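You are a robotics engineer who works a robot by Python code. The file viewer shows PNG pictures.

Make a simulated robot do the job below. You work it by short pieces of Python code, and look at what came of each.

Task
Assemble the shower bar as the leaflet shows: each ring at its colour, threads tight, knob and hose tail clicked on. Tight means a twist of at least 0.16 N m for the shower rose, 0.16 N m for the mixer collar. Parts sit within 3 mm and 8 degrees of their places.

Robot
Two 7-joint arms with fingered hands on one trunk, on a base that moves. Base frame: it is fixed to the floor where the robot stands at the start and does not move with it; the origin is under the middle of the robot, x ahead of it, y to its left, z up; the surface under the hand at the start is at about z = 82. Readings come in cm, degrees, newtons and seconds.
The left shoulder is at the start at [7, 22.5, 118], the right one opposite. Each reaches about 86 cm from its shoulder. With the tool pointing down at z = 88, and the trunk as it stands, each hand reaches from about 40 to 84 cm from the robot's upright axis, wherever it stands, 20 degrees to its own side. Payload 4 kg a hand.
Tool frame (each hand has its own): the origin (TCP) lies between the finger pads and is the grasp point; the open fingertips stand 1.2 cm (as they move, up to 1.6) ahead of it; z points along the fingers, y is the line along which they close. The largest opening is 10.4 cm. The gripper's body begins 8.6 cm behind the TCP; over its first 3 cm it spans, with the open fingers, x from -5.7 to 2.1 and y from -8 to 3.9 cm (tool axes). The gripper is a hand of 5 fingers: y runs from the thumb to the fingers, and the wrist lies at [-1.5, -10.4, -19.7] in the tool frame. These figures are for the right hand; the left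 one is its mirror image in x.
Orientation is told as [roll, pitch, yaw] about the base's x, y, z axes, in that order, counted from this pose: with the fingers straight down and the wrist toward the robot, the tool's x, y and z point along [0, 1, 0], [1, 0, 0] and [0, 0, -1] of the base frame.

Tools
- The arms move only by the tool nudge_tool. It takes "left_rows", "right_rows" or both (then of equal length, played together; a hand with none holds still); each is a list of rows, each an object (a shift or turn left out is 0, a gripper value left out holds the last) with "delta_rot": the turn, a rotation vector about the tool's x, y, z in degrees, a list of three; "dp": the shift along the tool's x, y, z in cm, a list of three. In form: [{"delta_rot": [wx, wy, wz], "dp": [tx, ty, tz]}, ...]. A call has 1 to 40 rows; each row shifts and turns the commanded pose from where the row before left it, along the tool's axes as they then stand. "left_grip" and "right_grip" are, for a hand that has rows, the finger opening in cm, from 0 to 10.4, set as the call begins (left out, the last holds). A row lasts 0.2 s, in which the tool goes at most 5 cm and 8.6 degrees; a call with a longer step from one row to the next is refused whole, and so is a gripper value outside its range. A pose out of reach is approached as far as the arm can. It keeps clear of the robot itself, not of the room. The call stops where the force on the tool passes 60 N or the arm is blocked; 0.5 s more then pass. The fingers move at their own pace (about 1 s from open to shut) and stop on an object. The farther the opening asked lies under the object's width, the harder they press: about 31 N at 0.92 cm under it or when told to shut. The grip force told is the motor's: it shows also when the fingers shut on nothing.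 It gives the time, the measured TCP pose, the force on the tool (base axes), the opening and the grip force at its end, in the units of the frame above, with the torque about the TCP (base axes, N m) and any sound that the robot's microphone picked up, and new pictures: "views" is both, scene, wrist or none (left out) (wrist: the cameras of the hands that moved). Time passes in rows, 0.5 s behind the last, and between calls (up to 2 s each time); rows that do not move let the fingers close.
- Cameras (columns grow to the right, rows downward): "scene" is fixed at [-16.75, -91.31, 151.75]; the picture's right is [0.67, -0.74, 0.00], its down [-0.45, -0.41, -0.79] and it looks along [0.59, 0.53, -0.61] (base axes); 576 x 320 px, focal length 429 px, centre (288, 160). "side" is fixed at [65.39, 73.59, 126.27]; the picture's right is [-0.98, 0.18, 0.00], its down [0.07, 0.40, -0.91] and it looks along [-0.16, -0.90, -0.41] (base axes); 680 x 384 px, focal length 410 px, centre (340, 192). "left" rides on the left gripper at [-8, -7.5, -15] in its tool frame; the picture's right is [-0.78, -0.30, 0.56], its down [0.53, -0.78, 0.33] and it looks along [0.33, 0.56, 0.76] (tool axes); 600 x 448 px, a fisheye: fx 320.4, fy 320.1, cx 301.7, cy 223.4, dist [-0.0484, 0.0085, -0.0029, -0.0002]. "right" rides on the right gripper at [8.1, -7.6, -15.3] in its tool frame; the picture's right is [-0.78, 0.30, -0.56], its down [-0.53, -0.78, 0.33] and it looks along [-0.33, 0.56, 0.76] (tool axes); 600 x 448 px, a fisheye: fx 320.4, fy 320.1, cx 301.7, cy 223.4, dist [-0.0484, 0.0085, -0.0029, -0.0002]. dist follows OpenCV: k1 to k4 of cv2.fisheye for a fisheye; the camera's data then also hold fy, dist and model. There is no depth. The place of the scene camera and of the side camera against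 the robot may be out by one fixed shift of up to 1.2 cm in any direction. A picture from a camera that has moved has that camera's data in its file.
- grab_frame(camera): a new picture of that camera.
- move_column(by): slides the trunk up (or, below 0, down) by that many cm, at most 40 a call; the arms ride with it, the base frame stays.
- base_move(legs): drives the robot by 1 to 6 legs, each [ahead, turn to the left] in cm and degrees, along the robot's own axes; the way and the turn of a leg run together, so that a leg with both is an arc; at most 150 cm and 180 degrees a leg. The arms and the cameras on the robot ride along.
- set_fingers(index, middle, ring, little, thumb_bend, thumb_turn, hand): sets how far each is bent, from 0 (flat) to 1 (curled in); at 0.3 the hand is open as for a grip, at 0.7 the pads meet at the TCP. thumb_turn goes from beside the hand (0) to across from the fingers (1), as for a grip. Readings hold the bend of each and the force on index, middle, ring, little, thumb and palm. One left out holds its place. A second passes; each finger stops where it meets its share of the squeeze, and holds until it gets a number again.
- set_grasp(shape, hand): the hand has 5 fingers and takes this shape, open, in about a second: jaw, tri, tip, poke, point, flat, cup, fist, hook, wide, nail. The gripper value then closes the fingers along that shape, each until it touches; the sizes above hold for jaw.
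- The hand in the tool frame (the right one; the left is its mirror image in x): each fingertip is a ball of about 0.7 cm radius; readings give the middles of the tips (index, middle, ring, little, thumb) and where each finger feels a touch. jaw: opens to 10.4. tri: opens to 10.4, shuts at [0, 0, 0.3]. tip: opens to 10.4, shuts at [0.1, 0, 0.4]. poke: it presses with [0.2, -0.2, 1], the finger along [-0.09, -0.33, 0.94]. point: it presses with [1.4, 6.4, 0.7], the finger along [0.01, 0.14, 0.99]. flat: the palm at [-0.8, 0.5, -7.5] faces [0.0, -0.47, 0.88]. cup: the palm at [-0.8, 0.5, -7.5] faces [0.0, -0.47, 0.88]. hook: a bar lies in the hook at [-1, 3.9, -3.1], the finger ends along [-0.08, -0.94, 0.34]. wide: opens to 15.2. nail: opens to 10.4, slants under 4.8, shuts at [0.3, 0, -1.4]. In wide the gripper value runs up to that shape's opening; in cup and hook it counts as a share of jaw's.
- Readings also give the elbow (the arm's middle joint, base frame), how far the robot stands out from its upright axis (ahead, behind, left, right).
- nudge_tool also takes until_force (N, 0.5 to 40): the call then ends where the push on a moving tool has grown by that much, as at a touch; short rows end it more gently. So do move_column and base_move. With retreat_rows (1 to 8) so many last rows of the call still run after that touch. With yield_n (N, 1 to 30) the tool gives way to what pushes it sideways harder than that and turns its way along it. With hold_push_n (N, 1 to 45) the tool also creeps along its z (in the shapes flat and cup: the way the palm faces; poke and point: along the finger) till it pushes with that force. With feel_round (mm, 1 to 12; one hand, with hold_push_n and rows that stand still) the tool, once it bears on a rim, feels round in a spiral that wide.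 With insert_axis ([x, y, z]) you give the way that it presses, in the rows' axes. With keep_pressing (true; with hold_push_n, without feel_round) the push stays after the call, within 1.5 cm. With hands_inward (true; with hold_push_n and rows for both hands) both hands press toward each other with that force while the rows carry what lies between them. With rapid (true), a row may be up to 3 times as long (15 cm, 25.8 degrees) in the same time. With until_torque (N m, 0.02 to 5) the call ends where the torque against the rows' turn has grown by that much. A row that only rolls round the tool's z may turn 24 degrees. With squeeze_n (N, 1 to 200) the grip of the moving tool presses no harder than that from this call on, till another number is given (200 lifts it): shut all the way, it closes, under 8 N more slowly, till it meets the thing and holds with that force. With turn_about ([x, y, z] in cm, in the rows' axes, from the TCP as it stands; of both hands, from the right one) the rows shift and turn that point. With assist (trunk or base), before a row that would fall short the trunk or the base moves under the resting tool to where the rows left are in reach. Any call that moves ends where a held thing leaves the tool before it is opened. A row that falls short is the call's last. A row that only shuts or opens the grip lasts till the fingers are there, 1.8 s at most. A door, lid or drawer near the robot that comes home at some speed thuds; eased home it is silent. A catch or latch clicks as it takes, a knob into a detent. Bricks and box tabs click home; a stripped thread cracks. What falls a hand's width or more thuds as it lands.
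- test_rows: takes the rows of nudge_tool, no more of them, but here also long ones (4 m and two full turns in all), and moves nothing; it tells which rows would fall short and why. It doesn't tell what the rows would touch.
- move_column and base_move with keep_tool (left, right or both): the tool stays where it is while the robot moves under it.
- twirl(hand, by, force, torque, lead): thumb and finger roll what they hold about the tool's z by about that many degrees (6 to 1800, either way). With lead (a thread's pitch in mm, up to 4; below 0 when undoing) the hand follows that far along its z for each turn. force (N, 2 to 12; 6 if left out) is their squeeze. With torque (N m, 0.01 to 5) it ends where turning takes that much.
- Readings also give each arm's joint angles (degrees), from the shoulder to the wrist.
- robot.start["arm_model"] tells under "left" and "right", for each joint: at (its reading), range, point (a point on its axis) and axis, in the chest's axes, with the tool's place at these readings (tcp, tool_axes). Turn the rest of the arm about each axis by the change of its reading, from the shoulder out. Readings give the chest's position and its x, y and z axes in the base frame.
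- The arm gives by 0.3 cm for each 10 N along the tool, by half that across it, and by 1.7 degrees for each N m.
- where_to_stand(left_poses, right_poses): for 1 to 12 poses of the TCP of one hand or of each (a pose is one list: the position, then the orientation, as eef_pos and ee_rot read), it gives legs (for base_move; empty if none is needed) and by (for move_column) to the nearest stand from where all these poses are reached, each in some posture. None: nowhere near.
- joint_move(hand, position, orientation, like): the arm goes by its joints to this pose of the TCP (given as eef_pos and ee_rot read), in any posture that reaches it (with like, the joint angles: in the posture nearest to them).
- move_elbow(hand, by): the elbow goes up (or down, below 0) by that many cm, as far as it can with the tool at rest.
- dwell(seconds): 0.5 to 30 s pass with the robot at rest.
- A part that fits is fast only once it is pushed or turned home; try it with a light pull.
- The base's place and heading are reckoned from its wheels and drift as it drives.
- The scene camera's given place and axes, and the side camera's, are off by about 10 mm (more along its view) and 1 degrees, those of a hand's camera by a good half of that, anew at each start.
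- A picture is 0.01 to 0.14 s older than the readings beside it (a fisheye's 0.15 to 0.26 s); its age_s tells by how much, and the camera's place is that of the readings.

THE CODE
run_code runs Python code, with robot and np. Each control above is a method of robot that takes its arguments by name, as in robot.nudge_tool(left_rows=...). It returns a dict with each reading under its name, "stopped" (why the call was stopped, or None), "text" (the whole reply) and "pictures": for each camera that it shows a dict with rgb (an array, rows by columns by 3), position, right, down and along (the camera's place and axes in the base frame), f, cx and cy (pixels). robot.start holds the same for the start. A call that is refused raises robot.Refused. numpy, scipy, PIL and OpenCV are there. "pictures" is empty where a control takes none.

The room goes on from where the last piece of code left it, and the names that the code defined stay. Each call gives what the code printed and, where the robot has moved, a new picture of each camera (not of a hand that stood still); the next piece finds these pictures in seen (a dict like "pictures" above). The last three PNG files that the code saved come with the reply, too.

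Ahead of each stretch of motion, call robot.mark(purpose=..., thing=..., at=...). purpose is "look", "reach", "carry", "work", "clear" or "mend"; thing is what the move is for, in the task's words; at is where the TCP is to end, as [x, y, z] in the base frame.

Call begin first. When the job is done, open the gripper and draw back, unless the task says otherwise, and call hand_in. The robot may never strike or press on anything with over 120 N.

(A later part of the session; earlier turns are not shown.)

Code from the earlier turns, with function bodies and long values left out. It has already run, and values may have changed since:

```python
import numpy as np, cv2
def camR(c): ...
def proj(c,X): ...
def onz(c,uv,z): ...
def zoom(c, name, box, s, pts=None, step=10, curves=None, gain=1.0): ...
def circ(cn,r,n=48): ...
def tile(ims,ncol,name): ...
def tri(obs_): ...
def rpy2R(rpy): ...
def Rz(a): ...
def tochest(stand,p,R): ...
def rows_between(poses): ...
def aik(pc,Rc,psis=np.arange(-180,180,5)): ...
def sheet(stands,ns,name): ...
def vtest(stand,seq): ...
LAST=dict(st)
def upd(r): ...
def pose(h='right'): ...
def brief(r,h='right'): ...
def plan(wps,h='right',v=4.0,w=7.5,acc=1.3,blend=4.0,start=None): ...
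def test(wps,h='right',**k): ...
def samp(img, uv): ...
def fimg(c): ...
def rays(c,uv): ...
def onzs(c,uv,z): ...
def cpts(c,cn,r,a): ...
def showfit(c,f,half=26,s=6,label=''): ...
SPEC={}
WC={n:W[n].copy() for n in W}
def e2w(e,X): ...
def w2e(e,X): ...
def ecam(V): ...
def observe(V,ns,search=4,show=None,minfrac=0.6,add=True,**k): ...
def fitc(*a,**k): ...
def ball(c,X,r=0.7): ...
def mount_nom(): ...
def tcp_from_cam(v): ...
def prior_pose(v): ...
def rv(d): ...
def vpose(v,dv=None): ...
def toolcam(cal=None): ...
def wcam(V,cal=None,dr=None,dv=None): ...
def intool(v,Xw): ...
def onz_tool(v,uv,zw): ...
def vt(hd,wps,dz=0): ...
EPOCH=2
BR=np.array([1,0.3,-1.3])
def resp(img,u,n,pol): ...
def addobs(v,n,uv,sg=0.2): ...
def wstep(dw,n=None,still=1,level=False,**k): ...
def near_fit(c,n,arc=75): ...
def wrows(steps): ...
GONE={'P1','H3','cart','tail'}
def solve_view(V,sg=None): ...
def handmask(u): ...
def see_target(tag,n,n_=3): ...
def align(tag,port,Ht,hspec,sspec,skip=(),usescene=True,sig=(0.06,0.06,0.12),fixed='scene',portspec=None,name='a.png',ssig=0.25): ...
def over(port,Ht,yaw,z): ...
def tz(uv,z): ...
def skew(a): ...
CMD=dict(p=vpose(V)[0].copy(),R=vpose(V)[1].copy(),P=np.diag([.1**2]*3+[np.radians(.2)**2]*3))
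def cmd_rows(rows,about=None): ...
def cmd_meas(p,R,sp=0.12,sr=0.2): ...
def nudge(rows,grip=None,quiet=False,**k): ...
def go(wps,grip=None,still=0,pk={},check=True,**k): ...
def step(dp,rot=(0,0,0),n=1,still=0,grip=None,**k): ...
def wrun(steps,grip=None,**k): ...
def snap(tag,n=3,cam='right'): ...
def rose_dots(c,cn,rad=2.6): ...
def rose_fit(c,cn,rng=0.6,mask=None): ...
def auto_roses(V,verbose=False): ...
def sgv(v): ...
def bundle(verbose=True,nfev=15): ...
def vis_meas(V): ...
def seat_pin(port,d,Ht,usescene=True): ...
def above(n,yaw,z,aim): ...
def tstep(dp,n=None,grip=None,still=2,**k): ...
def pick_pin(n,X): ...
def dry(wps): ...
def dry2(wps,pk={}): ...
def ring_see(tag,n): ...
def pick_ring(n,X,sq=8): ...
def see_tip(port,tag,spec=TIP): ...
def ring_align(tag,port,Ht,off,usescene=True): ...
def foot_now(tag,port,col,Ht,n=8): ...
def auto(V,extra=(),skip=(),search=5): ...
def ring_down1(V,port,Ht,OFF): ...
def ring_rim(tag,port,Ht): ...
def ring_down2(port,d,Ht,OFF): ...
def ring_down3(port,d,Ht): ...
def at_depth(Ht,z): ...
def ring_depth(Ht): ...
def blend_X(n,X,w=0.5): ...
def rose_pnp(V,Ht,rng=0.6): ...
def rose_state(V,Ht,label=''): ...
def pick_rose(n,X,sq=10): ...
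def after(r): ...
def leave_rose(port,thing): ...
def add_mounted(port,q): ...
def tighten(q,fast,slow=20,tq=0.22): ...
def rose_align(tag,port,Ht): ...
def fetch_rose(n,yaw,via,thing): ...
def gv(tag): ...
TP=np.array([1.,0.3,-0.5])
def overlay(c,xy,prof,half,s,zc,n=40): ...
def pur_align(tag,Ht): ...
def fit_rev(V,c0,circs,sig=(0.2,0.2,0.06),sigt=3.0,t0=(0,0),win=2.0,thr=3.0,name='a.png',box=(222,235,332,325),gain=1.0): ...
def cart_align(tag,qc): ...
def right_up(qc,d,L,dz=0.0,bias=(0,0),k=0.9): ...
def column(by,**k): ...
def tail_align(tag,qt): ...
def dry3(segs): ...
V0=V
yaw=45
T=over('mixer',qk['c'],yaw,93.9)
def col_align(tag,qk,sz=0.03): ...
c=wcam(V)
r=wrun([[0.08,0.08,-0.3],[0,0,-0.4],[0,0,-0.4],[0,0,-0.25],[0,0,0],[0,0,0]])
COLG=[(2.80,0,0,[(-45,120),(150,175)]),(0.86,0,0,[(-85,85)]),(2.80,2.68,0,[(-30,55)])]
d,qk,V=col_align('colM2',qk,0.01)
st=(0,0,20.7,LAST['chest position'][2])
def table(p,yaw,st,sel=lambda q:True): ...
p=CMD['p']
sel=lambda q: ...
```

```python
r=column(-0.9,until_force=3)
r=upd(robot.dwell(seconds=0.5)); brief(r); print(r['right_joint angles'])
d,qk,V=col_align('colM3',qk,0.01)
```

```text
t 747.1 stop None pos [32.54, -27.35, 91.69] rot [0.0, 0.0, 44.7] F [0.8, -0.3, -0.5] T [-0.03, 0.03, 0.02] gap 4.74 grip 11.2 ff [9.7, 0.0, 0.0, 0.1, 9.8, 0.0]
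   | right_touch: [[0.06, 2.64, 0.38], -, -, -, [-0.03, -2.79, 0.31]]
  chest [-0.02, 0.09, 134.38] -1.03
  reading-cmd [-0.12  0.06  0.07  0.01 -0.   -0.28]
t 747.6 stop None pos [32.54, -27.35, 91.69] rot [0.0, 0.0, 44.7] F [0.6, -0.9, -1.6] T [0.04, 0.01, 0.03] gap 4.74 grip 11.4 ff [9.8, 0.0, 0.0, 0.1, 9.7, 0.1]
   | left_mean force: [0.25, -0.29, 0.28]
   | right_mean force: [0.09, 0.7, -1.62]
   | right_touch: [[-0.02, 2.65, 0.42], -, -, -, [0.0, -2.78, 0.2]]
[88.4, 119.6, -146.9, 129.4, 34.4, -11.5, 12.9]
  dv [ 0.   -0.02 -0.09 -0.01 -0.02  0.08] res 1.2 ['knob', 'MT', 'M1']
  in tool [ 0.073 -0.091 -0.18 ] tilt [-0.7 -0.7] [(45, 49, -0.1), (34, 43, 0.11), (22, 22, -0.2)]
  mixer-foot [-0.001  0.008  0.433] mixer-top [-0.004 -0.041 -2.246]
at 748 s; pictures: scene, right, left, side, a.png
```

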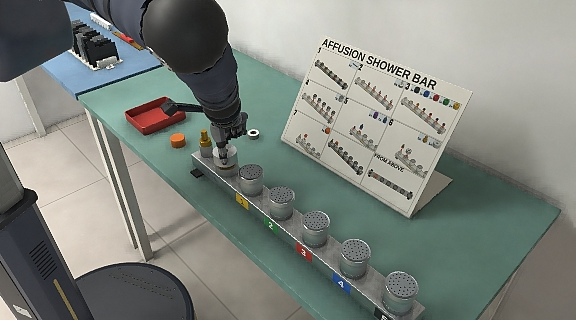

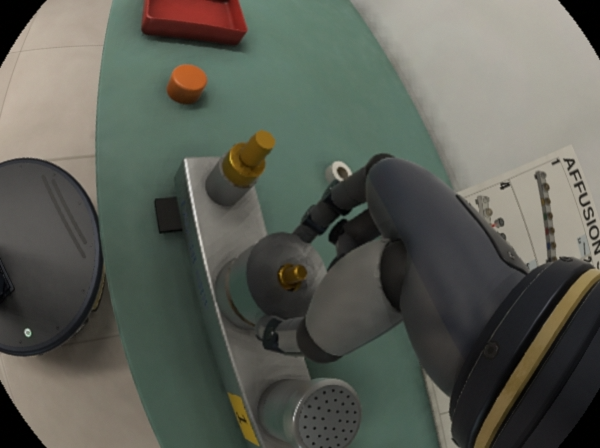

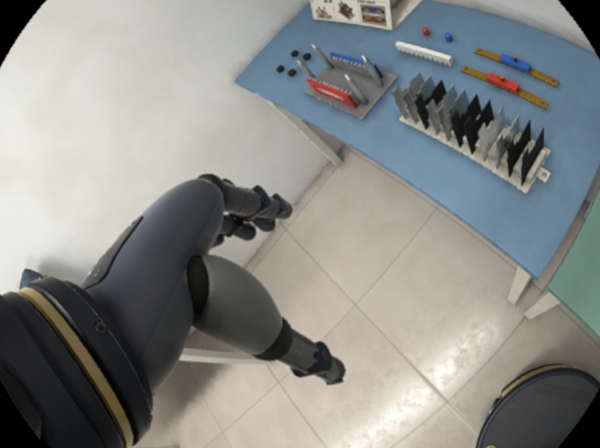

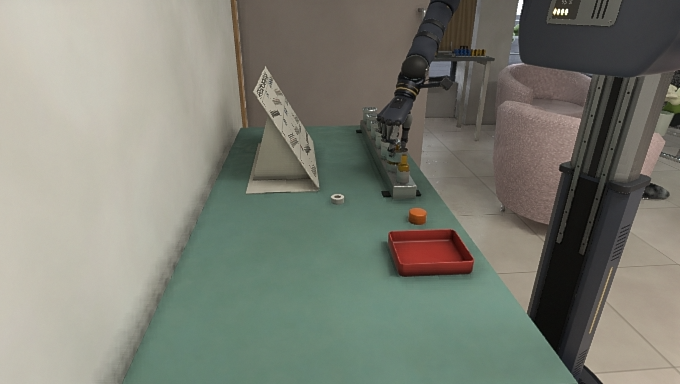

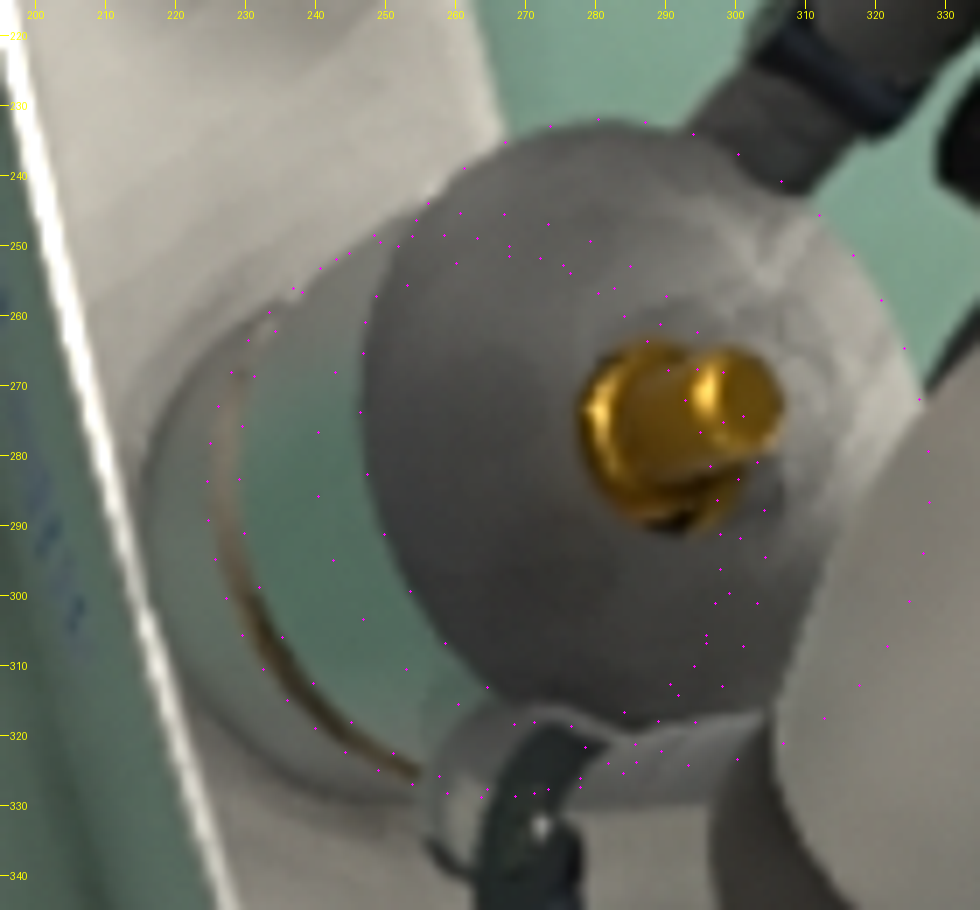

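```python
r=wrun([[0,0,-0.07]]*8,until_force=3.0); print(r['right_joint angles'])
r=upd(robot.dwell(seconds=0.5)); brief(r)
d,qk,V=col_align('colM4',qk,0.01)
```

```text
t 749.3 stop stopped in row 6 (right hand): the force on the tool changed by as much as was asked; the commanded pose now lies on the row's line, as far along as the tool got pos [32.67, -27.37, 91.47] rot [0.1, 0.0, 44.7] F [0.7, -0.3, 1.5] T [0.06, 0.0, 0.02] gap 4.73 grip 11.2 ff [10.2, 0.1, 0.0, 0.0, 10.1, 0.0]
   | right_touch: [[0.05, 2.62, 0.49], -, -, -, [-0.05, -2.86, 0.3]]
   | right joints allow a turn about the tool's z of: [0.0, -10.0]
   | stopped in row 6 (right hand): the force on the tool changed by as much as was asked; the commanded pose now lies on the row's line, as far along as the tool got
   cmd [ 32.65 -27.4   91.47] [ 0.  0. 45.] reading-cmd [ 0.02  0.03  0.    0.08  0.07 -0.27]
[84.9, 117.1, -145.4, 129.3, 21.8, -10.0, 27.0]
t 749.8 stop None pos [32.64, -27.35, 91.46] rot [0.0, 0.0, 44.7] F [2.0, -1.0, 0.9] T [0.02, -0.04, 0.01] gap 4.72 grip 10.4 ff [10.3, 0.1, 0.0, 0.0, 10.3, 0.0]
   | left_mean force: [0.06, 0.09, -0.21]
   | right_mean force: [0.77, -0.72, 0.57]
   | right_touch: [[-0.05, 2.57, 0.38], -, -, -, [0.0, -2.71, 0.35]]
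  dv [ 0.01 -0.04 -0.15 -0.01 -0.02  0.06] res 1.2 ['knob', 'MT', 'M1']
  in tool [ 0.045 -0.055 -0.185] tilt [-0.1 -0.6] [(45, 49, -0.1), (22, 43, 0.32), (21, 22, -0.18)]
  mixer-foot [-0.089  0.009  0.734] mixer-top [-0.103 -0.016 -1.946]
at 750 s; pictures: scene, right, side, a.png
```

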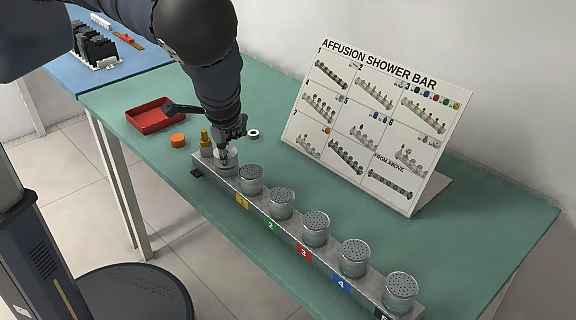

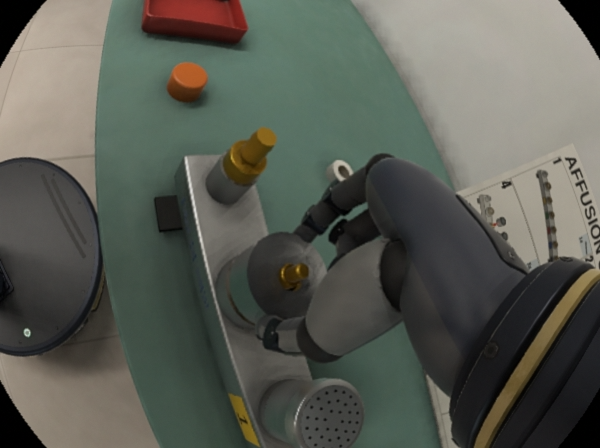

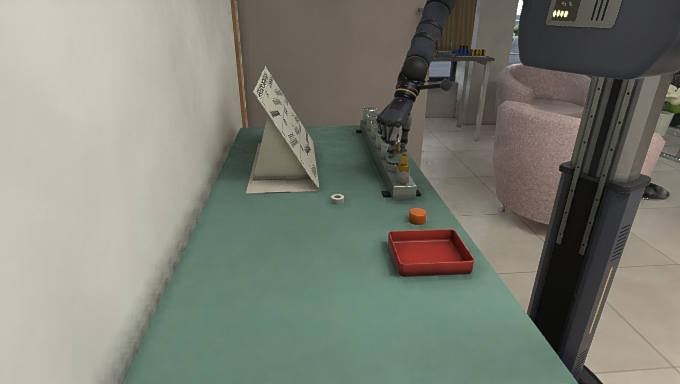

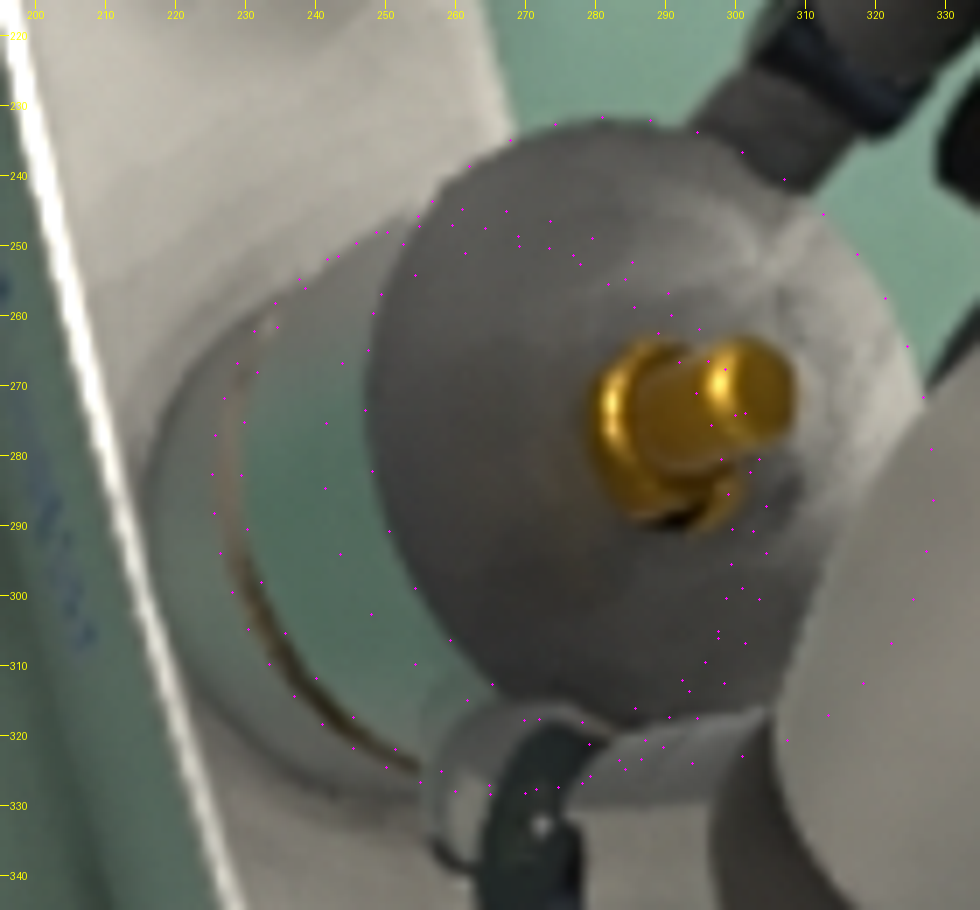

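```python
p=CMD['p']; robot.mark(purpose='work',thing='mixer collar',at=[float(p[0]),float(p[1]),90.8])
r=after(robot.twirl(hand='right',by=700,force=7,torque=0.22,lead=3)); print(r['right_joint angles'],r['right_elbow'])
r=upd(robot.dwell(seconds=0.5))
d,qk,V=col_align('colM5',qk,0.15)
for rows in ([dict(dp=[0,0,0.1])]*3,[dict(delta_rot=[0,0,5])]*8,[dict(delta_rot=[0,0,-5])]*14):
    print(robot.test_rows(right_rows=rows)['text'].split('\nright fingertips')[0])
```

```text
t 791.7 stop None pos [32.67, -27.4, 90.92] rot [0.0, 0.0, 44.7] F [-0.3, 0.4, -0.5] T [0.05, 0.0, 0.0] gap 6.65 grip 0.1 ff [0.0, 0.1, 0.1, 0.0, 0.0, 0.0]
   | fingers rolled: 702.0
   | strokes: 21
[84.1, 115.3, -146.2, 128.7, 9.2, -9.5, 40.2] [12.75, -51.55, 133.74]
  dv [-0.01 -0.02 -0.16 -0.02 -0.02  0.07] res 1.2 ['knob', 'MT', 'M1']
  in tool [-0.041 -0.073 -0.294] tilt [0.2 0.5] [(46, 49, -0.06), (36, 43, 0.31), (17, 22, 0.1)]
  mixer-foot [-0.117 -0.016  1.225] mixer-top [-0.107  0.003 -1.455]
every row is in reach
every row is in reach
every row is in reach
at 792 s; pictures: scene, right, side, a.png
```

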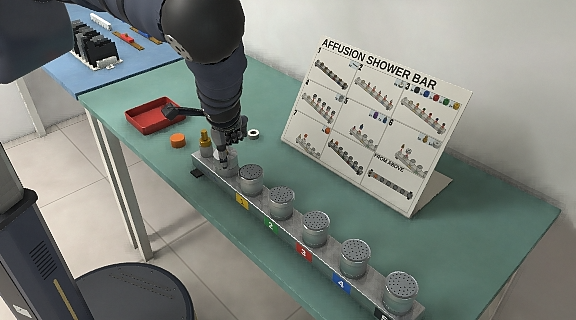

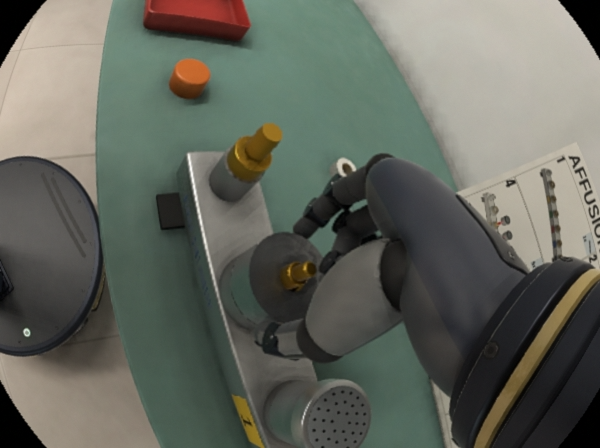

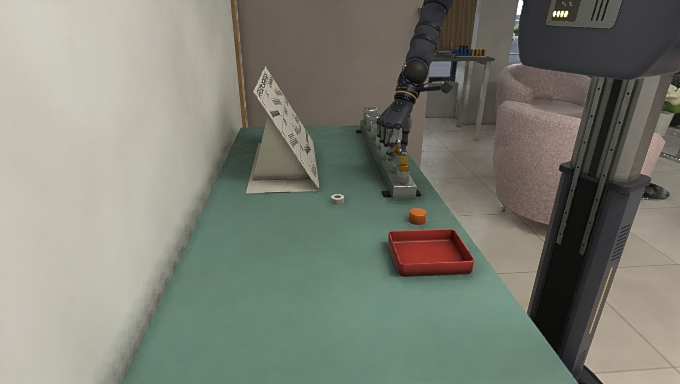

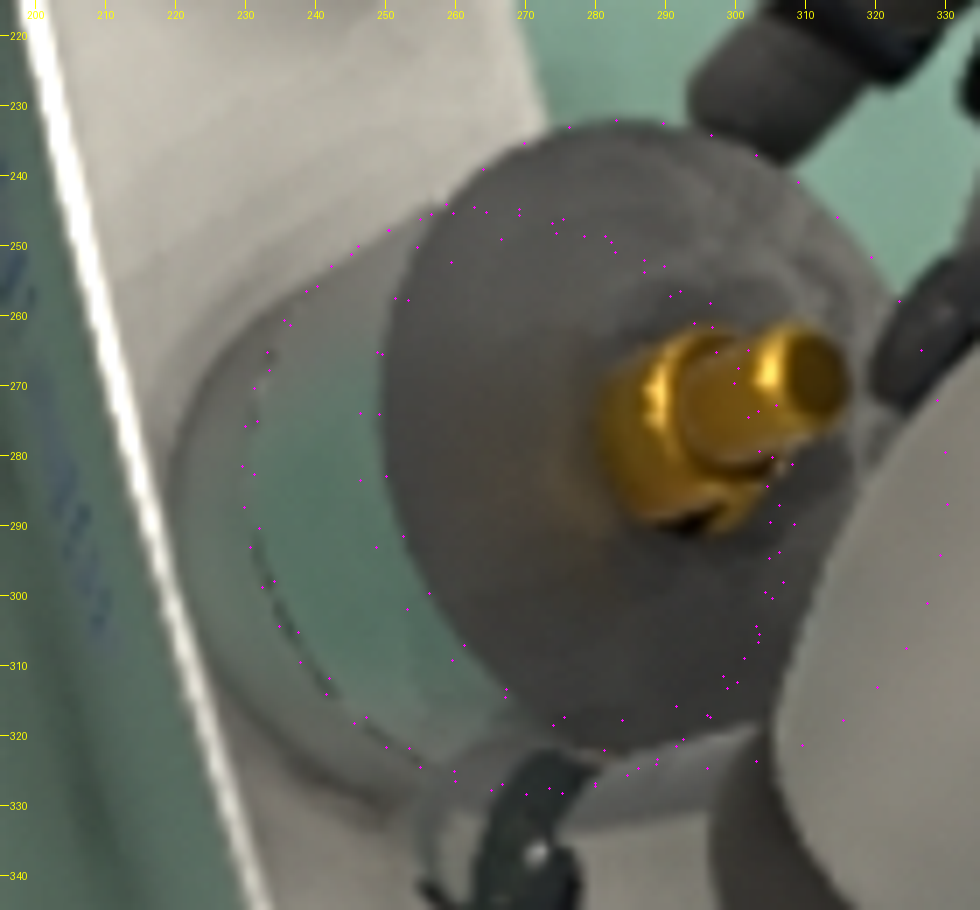

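```python
r=after(robot.twirl(hand='right',by=400,force=7,torque=0.22,lead=3)); print(r['right_joint angles'],r['right_elbow'])
d,qk,V=col_align('colM6',qk,0.15)
```

```text
t 832.1 stop the twist at the wrist rose to the torque asked for pos [32.54, -27.48, 90.6] rot [0.6, -0.2, -150.4] F [0.2, -0.5, 0.6] T [-0.01, 0.02, 0.01] gap 6.18 grip 0.0 ff [0.0, 0.1, 0.0, 0.1, 0.1, 0.0]
   | left_mean force: [0.04, 0.0, 0.05]
   | right_mean force: [0.01, -0.25, 0.08]
   | fingers rolled: 203.0
   | strokes: 8
   | stopped: the twist at the wrist rose to the torque asked for
[39.3, 75.6, -83.8, 119.5, -100.9, 89.4, 37.2] [31.92, -45.62, 126.83]
  dv [-0.02 -0.02 -0.05 -0.01 -0.01  0.06] res 1.0 ['MT', 'M2', 'M1']
  in tool [-0.097 -0.    -0.39 ] tilt [-0.4 -0.6] [(47, 49, -0.0), (37, 43, 0.2), (18, 22, 0.02)]
  mixer-foot [ 0.003 -0.012  1.256] mixer-top [ 0.023 -0.008 -1.424]
at 832 s; pictures: scene, right, side, a.png
```

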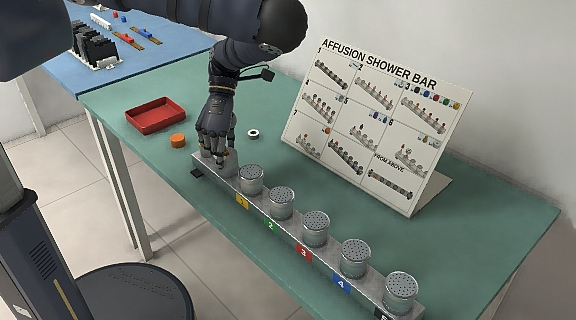

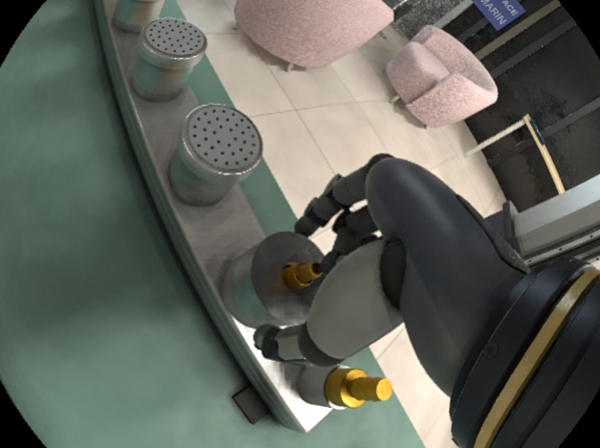

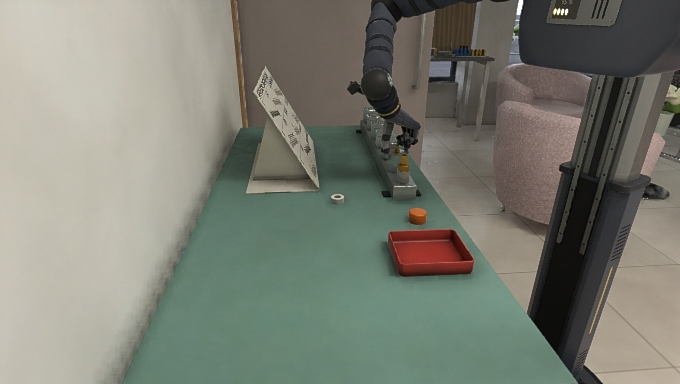

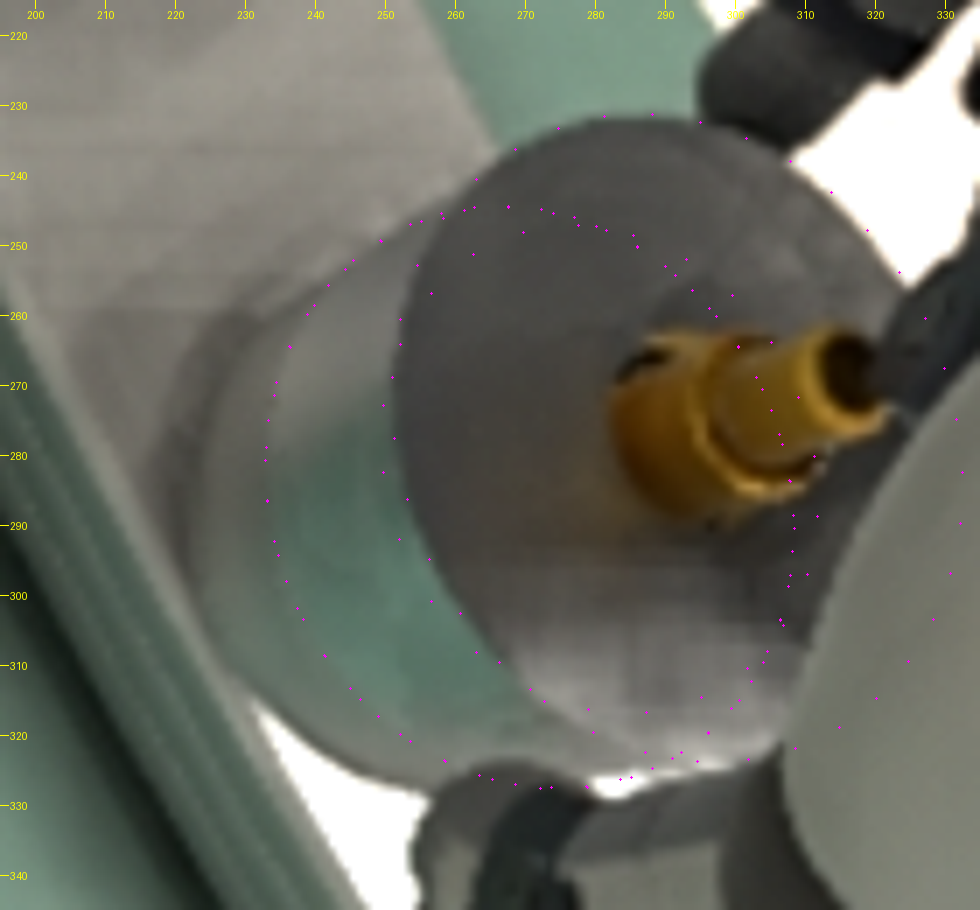

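```python
r=upd(robot.dwell(seconds=0.5)); V6=snap('colM7',6); auto(V6); solve_view(V6); vis_meas(V6)
V5=gv('colM5'); ims=[]; M=WC['mixer']; out=[]
for v in (V5,V6):
    c=wcam(v); p_,R_=vpose(v); P0=M+[-0.03,0.1,3.4]
    qq=fit_rev(v,intool(v,P0),[(0.46,0,BR,[(95,265)]),(0.70,1.25,BR,[(-115,-85),(85,115)])],sig=(0.3,0.3,0.004),sigt=0.1,name=None)
    Pw=e2w(EPOCH,p_+R_@qq['c']); print(v['tag'],(Pw-M).round(3)); out.append((c,proj(c,Pw)[0]))
    u=proj(c,Pw)[0]; ims.append(zoom(c,None,(int(u[0]-40),int(u[1]-22),int(u[0]+18),int(u[1]+28)),10,step=0,curves=[proj(c,circ(Pw-[0,0,z],r_,20)) for r_,z in [(0.46,0),(0.7,1.2),(0.7,1.95)]],gain=1.4))
print(tri(out)-M)
for tag in ('purrel','tailI4'):
    c=wcam(gv(tag)); K=WC['knob']; u=proj(c,K-[0,0,1])[0]; ims.append(zoom(c,None,(int(u[0]-29),int(u[1]-29),int(u[0]+29),int(u[1]+29)),9,step=0,curves=[proj(c,circ(K-[0,0,z],1.92,24)) for z in (0,2.33)]))
tile(ims,4,'a.png')
p=CMD['p']; K=w2e(EPOCH,WC['knob']); Mx=w2e(EPOCH,M)
for y1 in (150,180,200):
  for y2 in (150,180,200):
    print(y1,y2,dry3([[(np.r_[p[:2],96.5],-150.4),([K[0]+2,K[1]-6,96],y1),([K[0],K[1],92],y1),([K[0],K[1],84.2],y1)],[([K[0],K[1],94],y1),([38,-17,97.5],y2),([Mx[0],Mx[1],97],y2),([Mx[0],Mx[1],93],y2)],[([Mx[0],Mx[1],99],y2)]]))
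```

```text
dv [-0.01 -0.   -0.04 -0.01 -0.01  0.06] res 1.0 ['MT', 'M2', 'M1']
  in tool [ 0.15  -0.148 -2.24 ] tilt [0. 0.] [(43, 43, 0.02), (7, 16, -0.22)]
colM5 [-0.081  0.081  3.4  ]
  in tool [-0.186  0.024 -2.367] tilt [-0. -0.] [(27, 43, 0.01), (16, 16, -0.3)]
colM7 [-0.091  0.094  3.4  ]
[-0.08548275  0.08655215  3.40755658]
150 150 (18, 'ok')
150 180 (18, 'ok')
150 200 (19, 'ok')
180 150 (17, 'ok')
180 180 (17, 'ok')
180 200 (17, 'ok')
200 150 (18, 'ok')
200 180 (17, 'ok')
200 200 (17, 'ok')
at 833 s; pictures: scene, side
```

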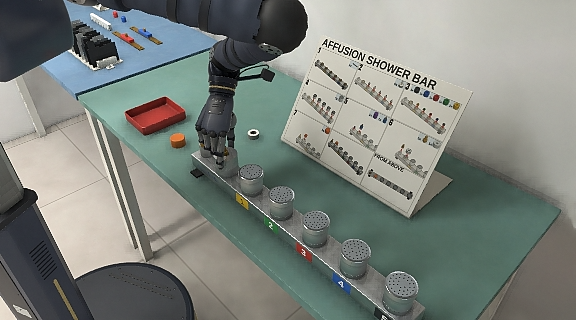

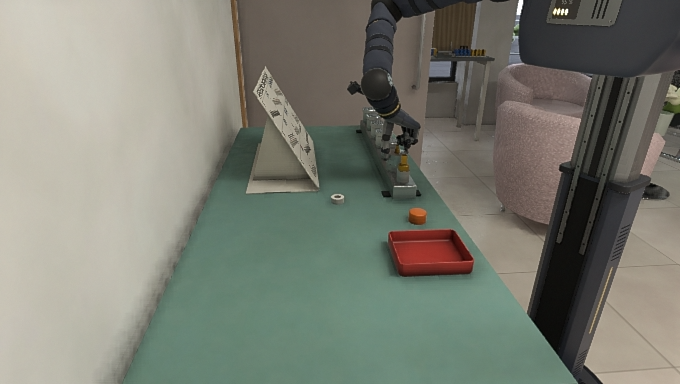

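```python
WC['pin']=tri(out); tile(ims,2,'b.png')
```

```text
at 833 s; pictures: b.png
```

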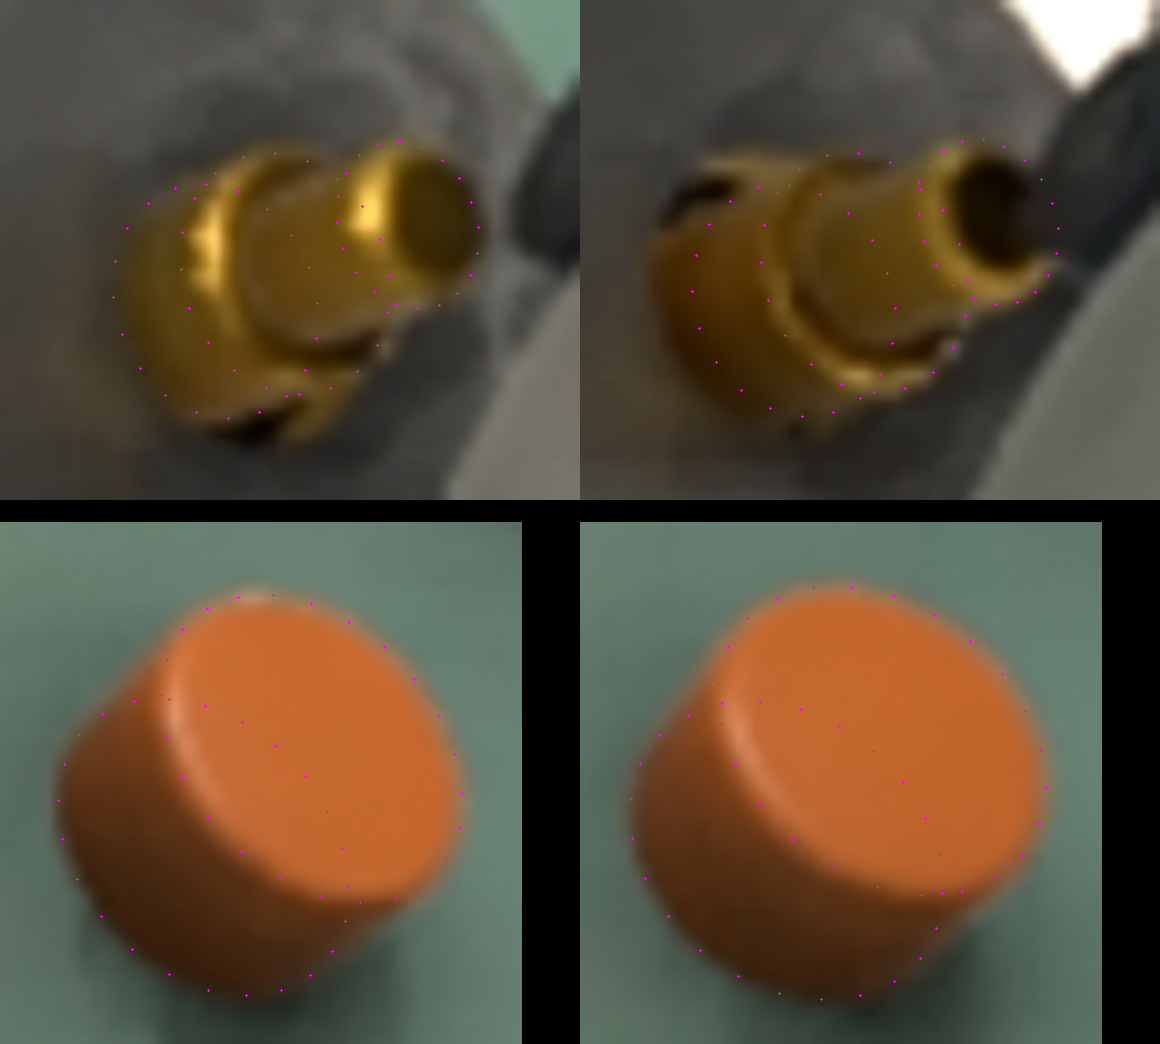

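```python
KAIM=np.array([0.04,-0.06,-0.6]); yaw=190; p=CMD['p']; T=above('knob',yaw,87.0,KAIM)
wps=[(np.r_[p[:2],97],[0,0,-150.4]),([T[0],T[1],96],yaw),(T,yaw)]; pk=dict(blend=3,v=4,w=8)
rows=rows_between(plan(wps,'right',start=(CMD['p'],CMD['R']),**pk))+[dict(dp=[0,0,1.1])]*3
t=robot.test_rows(right_rows=rows)['text']; print(t[:100]); assert t.startswith('every')
robot.mark(purpose='reach',thing='orange knob',at=[float(T[0]),float(T[1]),83.85])
r=go(wps,pk=pk,still=2); print(r['right_joint angles'],r['right_elbow'])
V=snap('hovknob',5); o=auto(V); 
if o: solve_view(V); vis_meas(V)
else: V['dv']=np.zeros(6)
OR=np.array([1.2,-0.6,-0.6]); KNOB=[(1.95,0.05,OR,[(90,270)]),(1.95,2.33,OR,[(-80,80)])]
X0=intool(V,WC['knob']); print(X0)
qn=fit_rev(V,X0,KNOB,sig=(0.3,0.3,0.004),sigt=0.3,box=(205,235,315,335))
```

```text
every row is in reach
right fingertips at the last pose, as now bent (base frame): [[30.2, -5.9, 83.
t 835.7 stop None pos [33.84, -5.17, 86.96] rot [0.0, -0.1, -169.8] F [0.3, -0.3, -0.4] T [0.01, 0.02, 0.02] gap 6.18 grip 0.1 ff [0.1, 0.1, 0.0, 0.1, 0.1, 0.1]
   | left_mean force: [-0.22, -0.2, 0.19]
   | right_mean force: [0.03, -0.01, -0.02]
   | right joints allow a turn about the tool's z of: [140.0, -160.0]
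   cmd [33.87 -5.22 86.99] [   0.    -0.  -169.9] reading-cmd [-0.08  0.07 -0.04 -0.02  0.1   0.2 ]
[43.1, 41.2, -80.3, 101.2, -93.9, 88.9, 67.6] [38.62, -31.18, 115.52]
  dv [-0.15 -0.04  0.06  0.04  0.03  0.05] res 0.6 ['knob', 'MT']
[ 0.07569651 -0.23275019  2.63059795]
  in tool [ 0.058 -0.218  2.63 ] tilt [ 0.  -0.1] [(45, 45, -0.0), (40, 40, -0.1)]
at 836 s; pictures: scene, right, side, a.png
```

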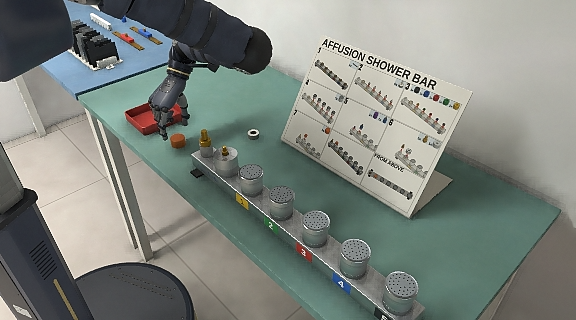

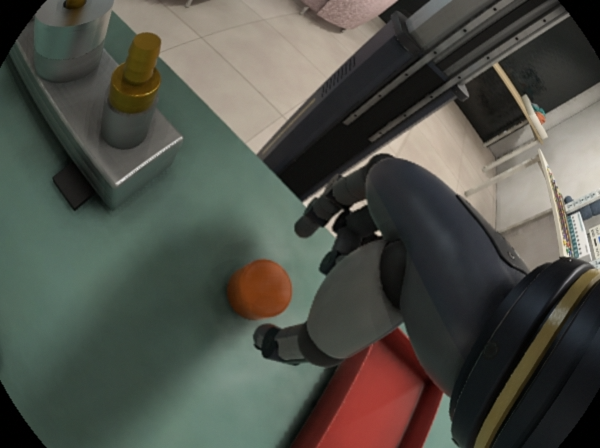

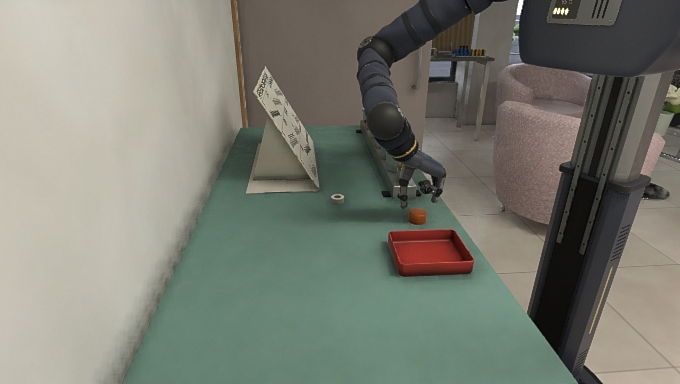

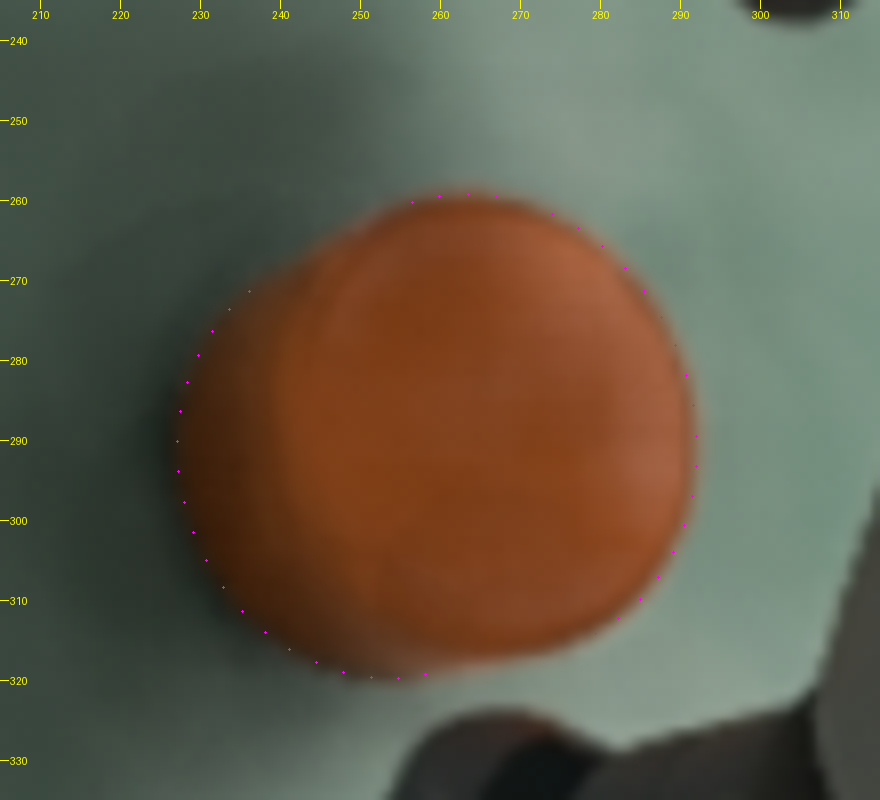

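```python
r=tstep(qn['c']-KAIM,grip=5.3); print(r['right_joint angles'])
V=snap('atknob',5); o=auto(V,skip=['knob'])
if o: solve_view(V); vis_meas(V)
else: V['dv']=np.zeros(6)
X0=intool(V,WC['knob']); print(X0); V0=V
KNOBG=[(1.95,0.05,OR,[(90,175)]),(1.95,2.33,OR,[(-35,80)])]
qn0=fit_rev(V,X0,KNOB,sig=(0.3,0.3,0.004),sigt=0.3,box=(225,225,335,325),name='b.png')
fit_rev(V,qn0['c'],KNOBG,sig=(0.3,0.3,0.004),sigt=3,name=None)
assert abs(qn0['c'][0]-KAIM[0])<0.2 and abs(qn0['c'][1]-KAIM[1])<0.3
r=step([0,0,0],grip=0,squeeze_n=12); print(r['right_fingertips']); GONE.add('knob')
V=snap('gripknob',5); V['dv']=V0['dv'].copy()
qn=fit_rev(V,qn0['c'],KNOBG,sig=(0.3,0.3,0.004),sigt=3,box=(225,225,335,325))
```

```text
t 837.0 stop None pos [34.11, -5.22, 83.72] rot [0.0, -0.1, -169.8] F [0.1, 0.5, 0.2] T [-0.03, 0.0, 0.03] gap 5.2 grip 0.0 ff [0.1, 0.1, 0.1, 0.1, 0.0, 0.0]
   | left_mean force: [0.34, -0.13, -0.11]
   | right_mean force: [0.35, -0.01, -0.03]
   | right joints allow a turn about the tool's z of: [140.0, -160.0]
   cmd [34.   -5.21 83.77] [ 0.000e+00 -1.000e-01 -1.698e+02] reading-cmd [ 0.13 -0.01 -0.06 -0.02  0.05  0.04]
[41.1, 39.2, -81.4, 95.6, -95.8, 86.4, 64.0]
[ 0.05458289  0.08467618 -0.69089689]
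  in tool [-0.006 -0.042 -0.691] tilt [-0. -0.] [(31, 45, 0.01), (40, 40, -0.01)]
  in tool [ 0.008 -0.074 -0.691] tilt [-0.5  1.6] [(22, 22, 0.02), (29, 29, -0.01)]
t 838.5 stop None pos [34.13, -5.22, 83.77] rot [0.0, 0.0, -169.8] F [-0.3, -0.2, -0.1] T [0.0, -0.02, -0.01] gap 3.61 grip 12.5 ff [10.8, 0.0, 0.1, 0.1, 10.8, 0.0]
   | left_mean force: [-0.16, -0.12, 0.12]
   | right_mean force: [0.24, -0.33, 0.22]
   | right_touch: [[-0.03, 1.91, 0.4], -, -, -, [-0.07, -2.1, 0.33]]
   | right joints allow a turn about the tool's z of: [140.0, -160.0]
[[0.11, 2.24, 0.38], [-0.84, -0.4, -5.27], [-2.44, -0.71, -6.03], [-3.61, -0.73, -6.67], [-0.04, -2.53, 0.34]]
  in tool [-0.041 -0.142 -0.691] tilt [0.5 1.3] [(22, 22, -0.06), (29, 29, -0.0)]
at 839 s; pictures: scene, right, side, b.png, a.png
```

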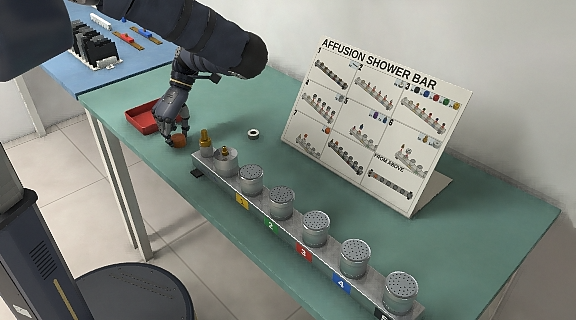

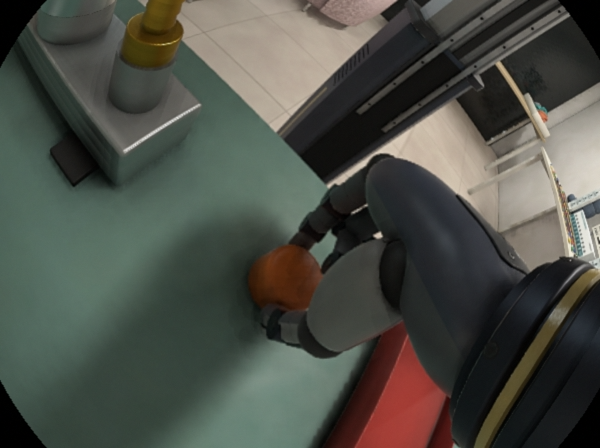

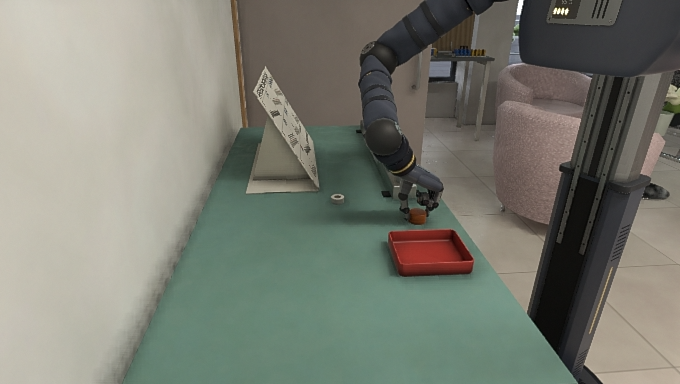

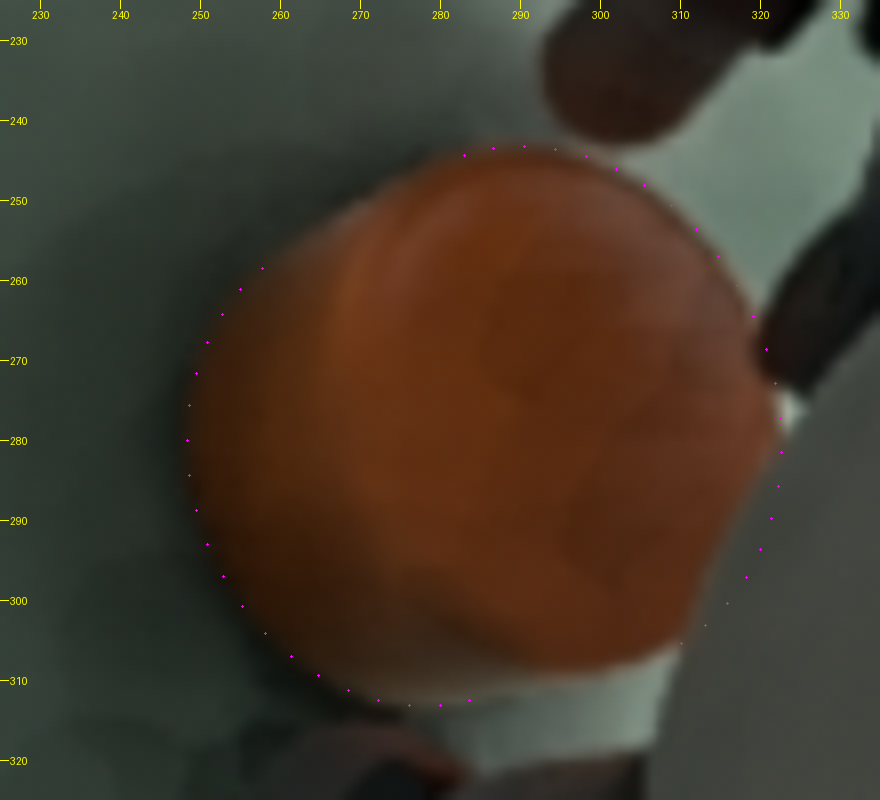

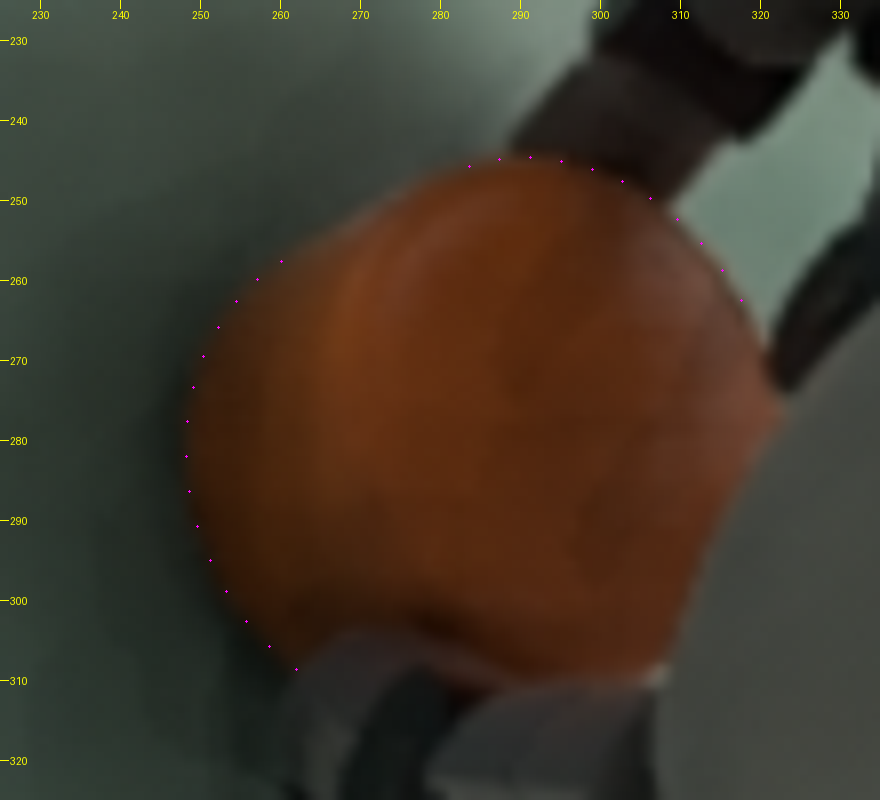

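```python
qn['c']=np.array([-0.035,-0.11,-0.68]); qn['t']=np.zeros(2); p=CMD['p']; yaw=195
T=over('pin',qn['c'],yaw,94.95)
wps=[(np.r_[p[:2],96.5],None),([T[0],T[1],97.5],yaw),(T,yaw)]; pk=dict(blend=4,v=3.6)
rows=rows_between(plan(wps,'right',start=(CMD['p'],CMD['R']),**pk))+[dict(dp=[0,0,0.8])]*3
t=robot.test_rows(right_rows=rows)['text']; print(t[:100]); assert t.startswith('every')
robot.mark(purpose='carry',thing='orange knob onto the spindle',at=[float(T[0]),float(T[1]),93.4])
r=go(wps,pk=pk,still=2); print(r['right_joint angles'],r['right_elbow'])
WC['MC']=WC['mixer']+[0,0,1.42]
def knob_align(tag,qn,sz=0.004):
    V=snap(tag,5); o=auto(V); solve_view(V); c=wcam(V); C=WC['MC']
    fc=fitc(c,C,[(2.80,0,0,(-60,100))],search=2,freer=False)
    if fc is not None: print('  collar rim',(fc['c']-C).round(3),fc['n'],fc['tot'])
    vis_meas(V); p_,R_=vpose(V); P=WC['pin']
    qq=fit_rev(V,qn['c'],KNOBG,sig=(0.15,0.15,sz),sigt=1.0,t0=qn['t'],name=None)
    W=lambda L:e2w(EPOCH,p_+R_@(qq['c']+qq['ax']*L)); d=P-W(2.33)
    print('  pin-foot',d.round(3),'pin-top',(P-W(0)).round(3))
    zoom(c,'a.png',(205,225,335,340),7,curves=[proj(c,circ(W(2.33),1.95,30)),proj(c,circ(C,2.8,48)),proj(c,circ(P-[0,0,1.97],0.7,16)),proj(c,circ(P,0.45,12))],gain=1.5)
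    return d,qq,V
d,qq,V=knob_align('knobM',qn)
```

```text
every row is in reach
right fingertips at the last pose, as now bent (base frame): [[30.2, -28.1, 92
t 841.7 stop None pos [32.56, -27.58, 94.95] rot [-0.2, 0.2, -165.1] F [-0.3, 0.1, -0.3] T [0.01, -0.03, -0.01] gap 3.59 grip 11.6 ff [10.8, 0.0, 0.0, 0.1, 10.6, 0.0]
   | left_mean force: [-0.59, 0.01, 0.18]
   | right_mean force: [-0.17, 0.19, -0.74]
   | right_touch: [[-0.01, 1.91, 0.39], -, -, -, [0.03, -1.97, 0.3]]
   | right joints allow a turn about the tool's z of: [190.0, -90.0]
   cmd [ 32.35 -27.47  94.94] [  -0.    0. -165.] reading-cmd [ 0.24 -0.14  0.    0.24 -0.14 -0.1 ]
[37.9, 82.8, -76.2, 122.4, -89.6, 87.5, 43.7] [29.74, -47.2, 129.83]
  dv [ 0.07  0.01 -0.09 -0.09 -0.    0.09] res 1.1 ['MT', 'M3', 'M2', 'M1']
  collar rim [-0.01   0.014  0.   ] 25 32
  in tool [-0.023 -0.126 -0.68 ] tilt [0.3 1.8] [(22, 22, -0.0), (29, 29, -0.01)]
  pin-foot [-0.175  0.125 -0.27 ] pin-top [-0.24   0.102 -2.599]
at 842 s; pictures: scene, right, side, a.png
```

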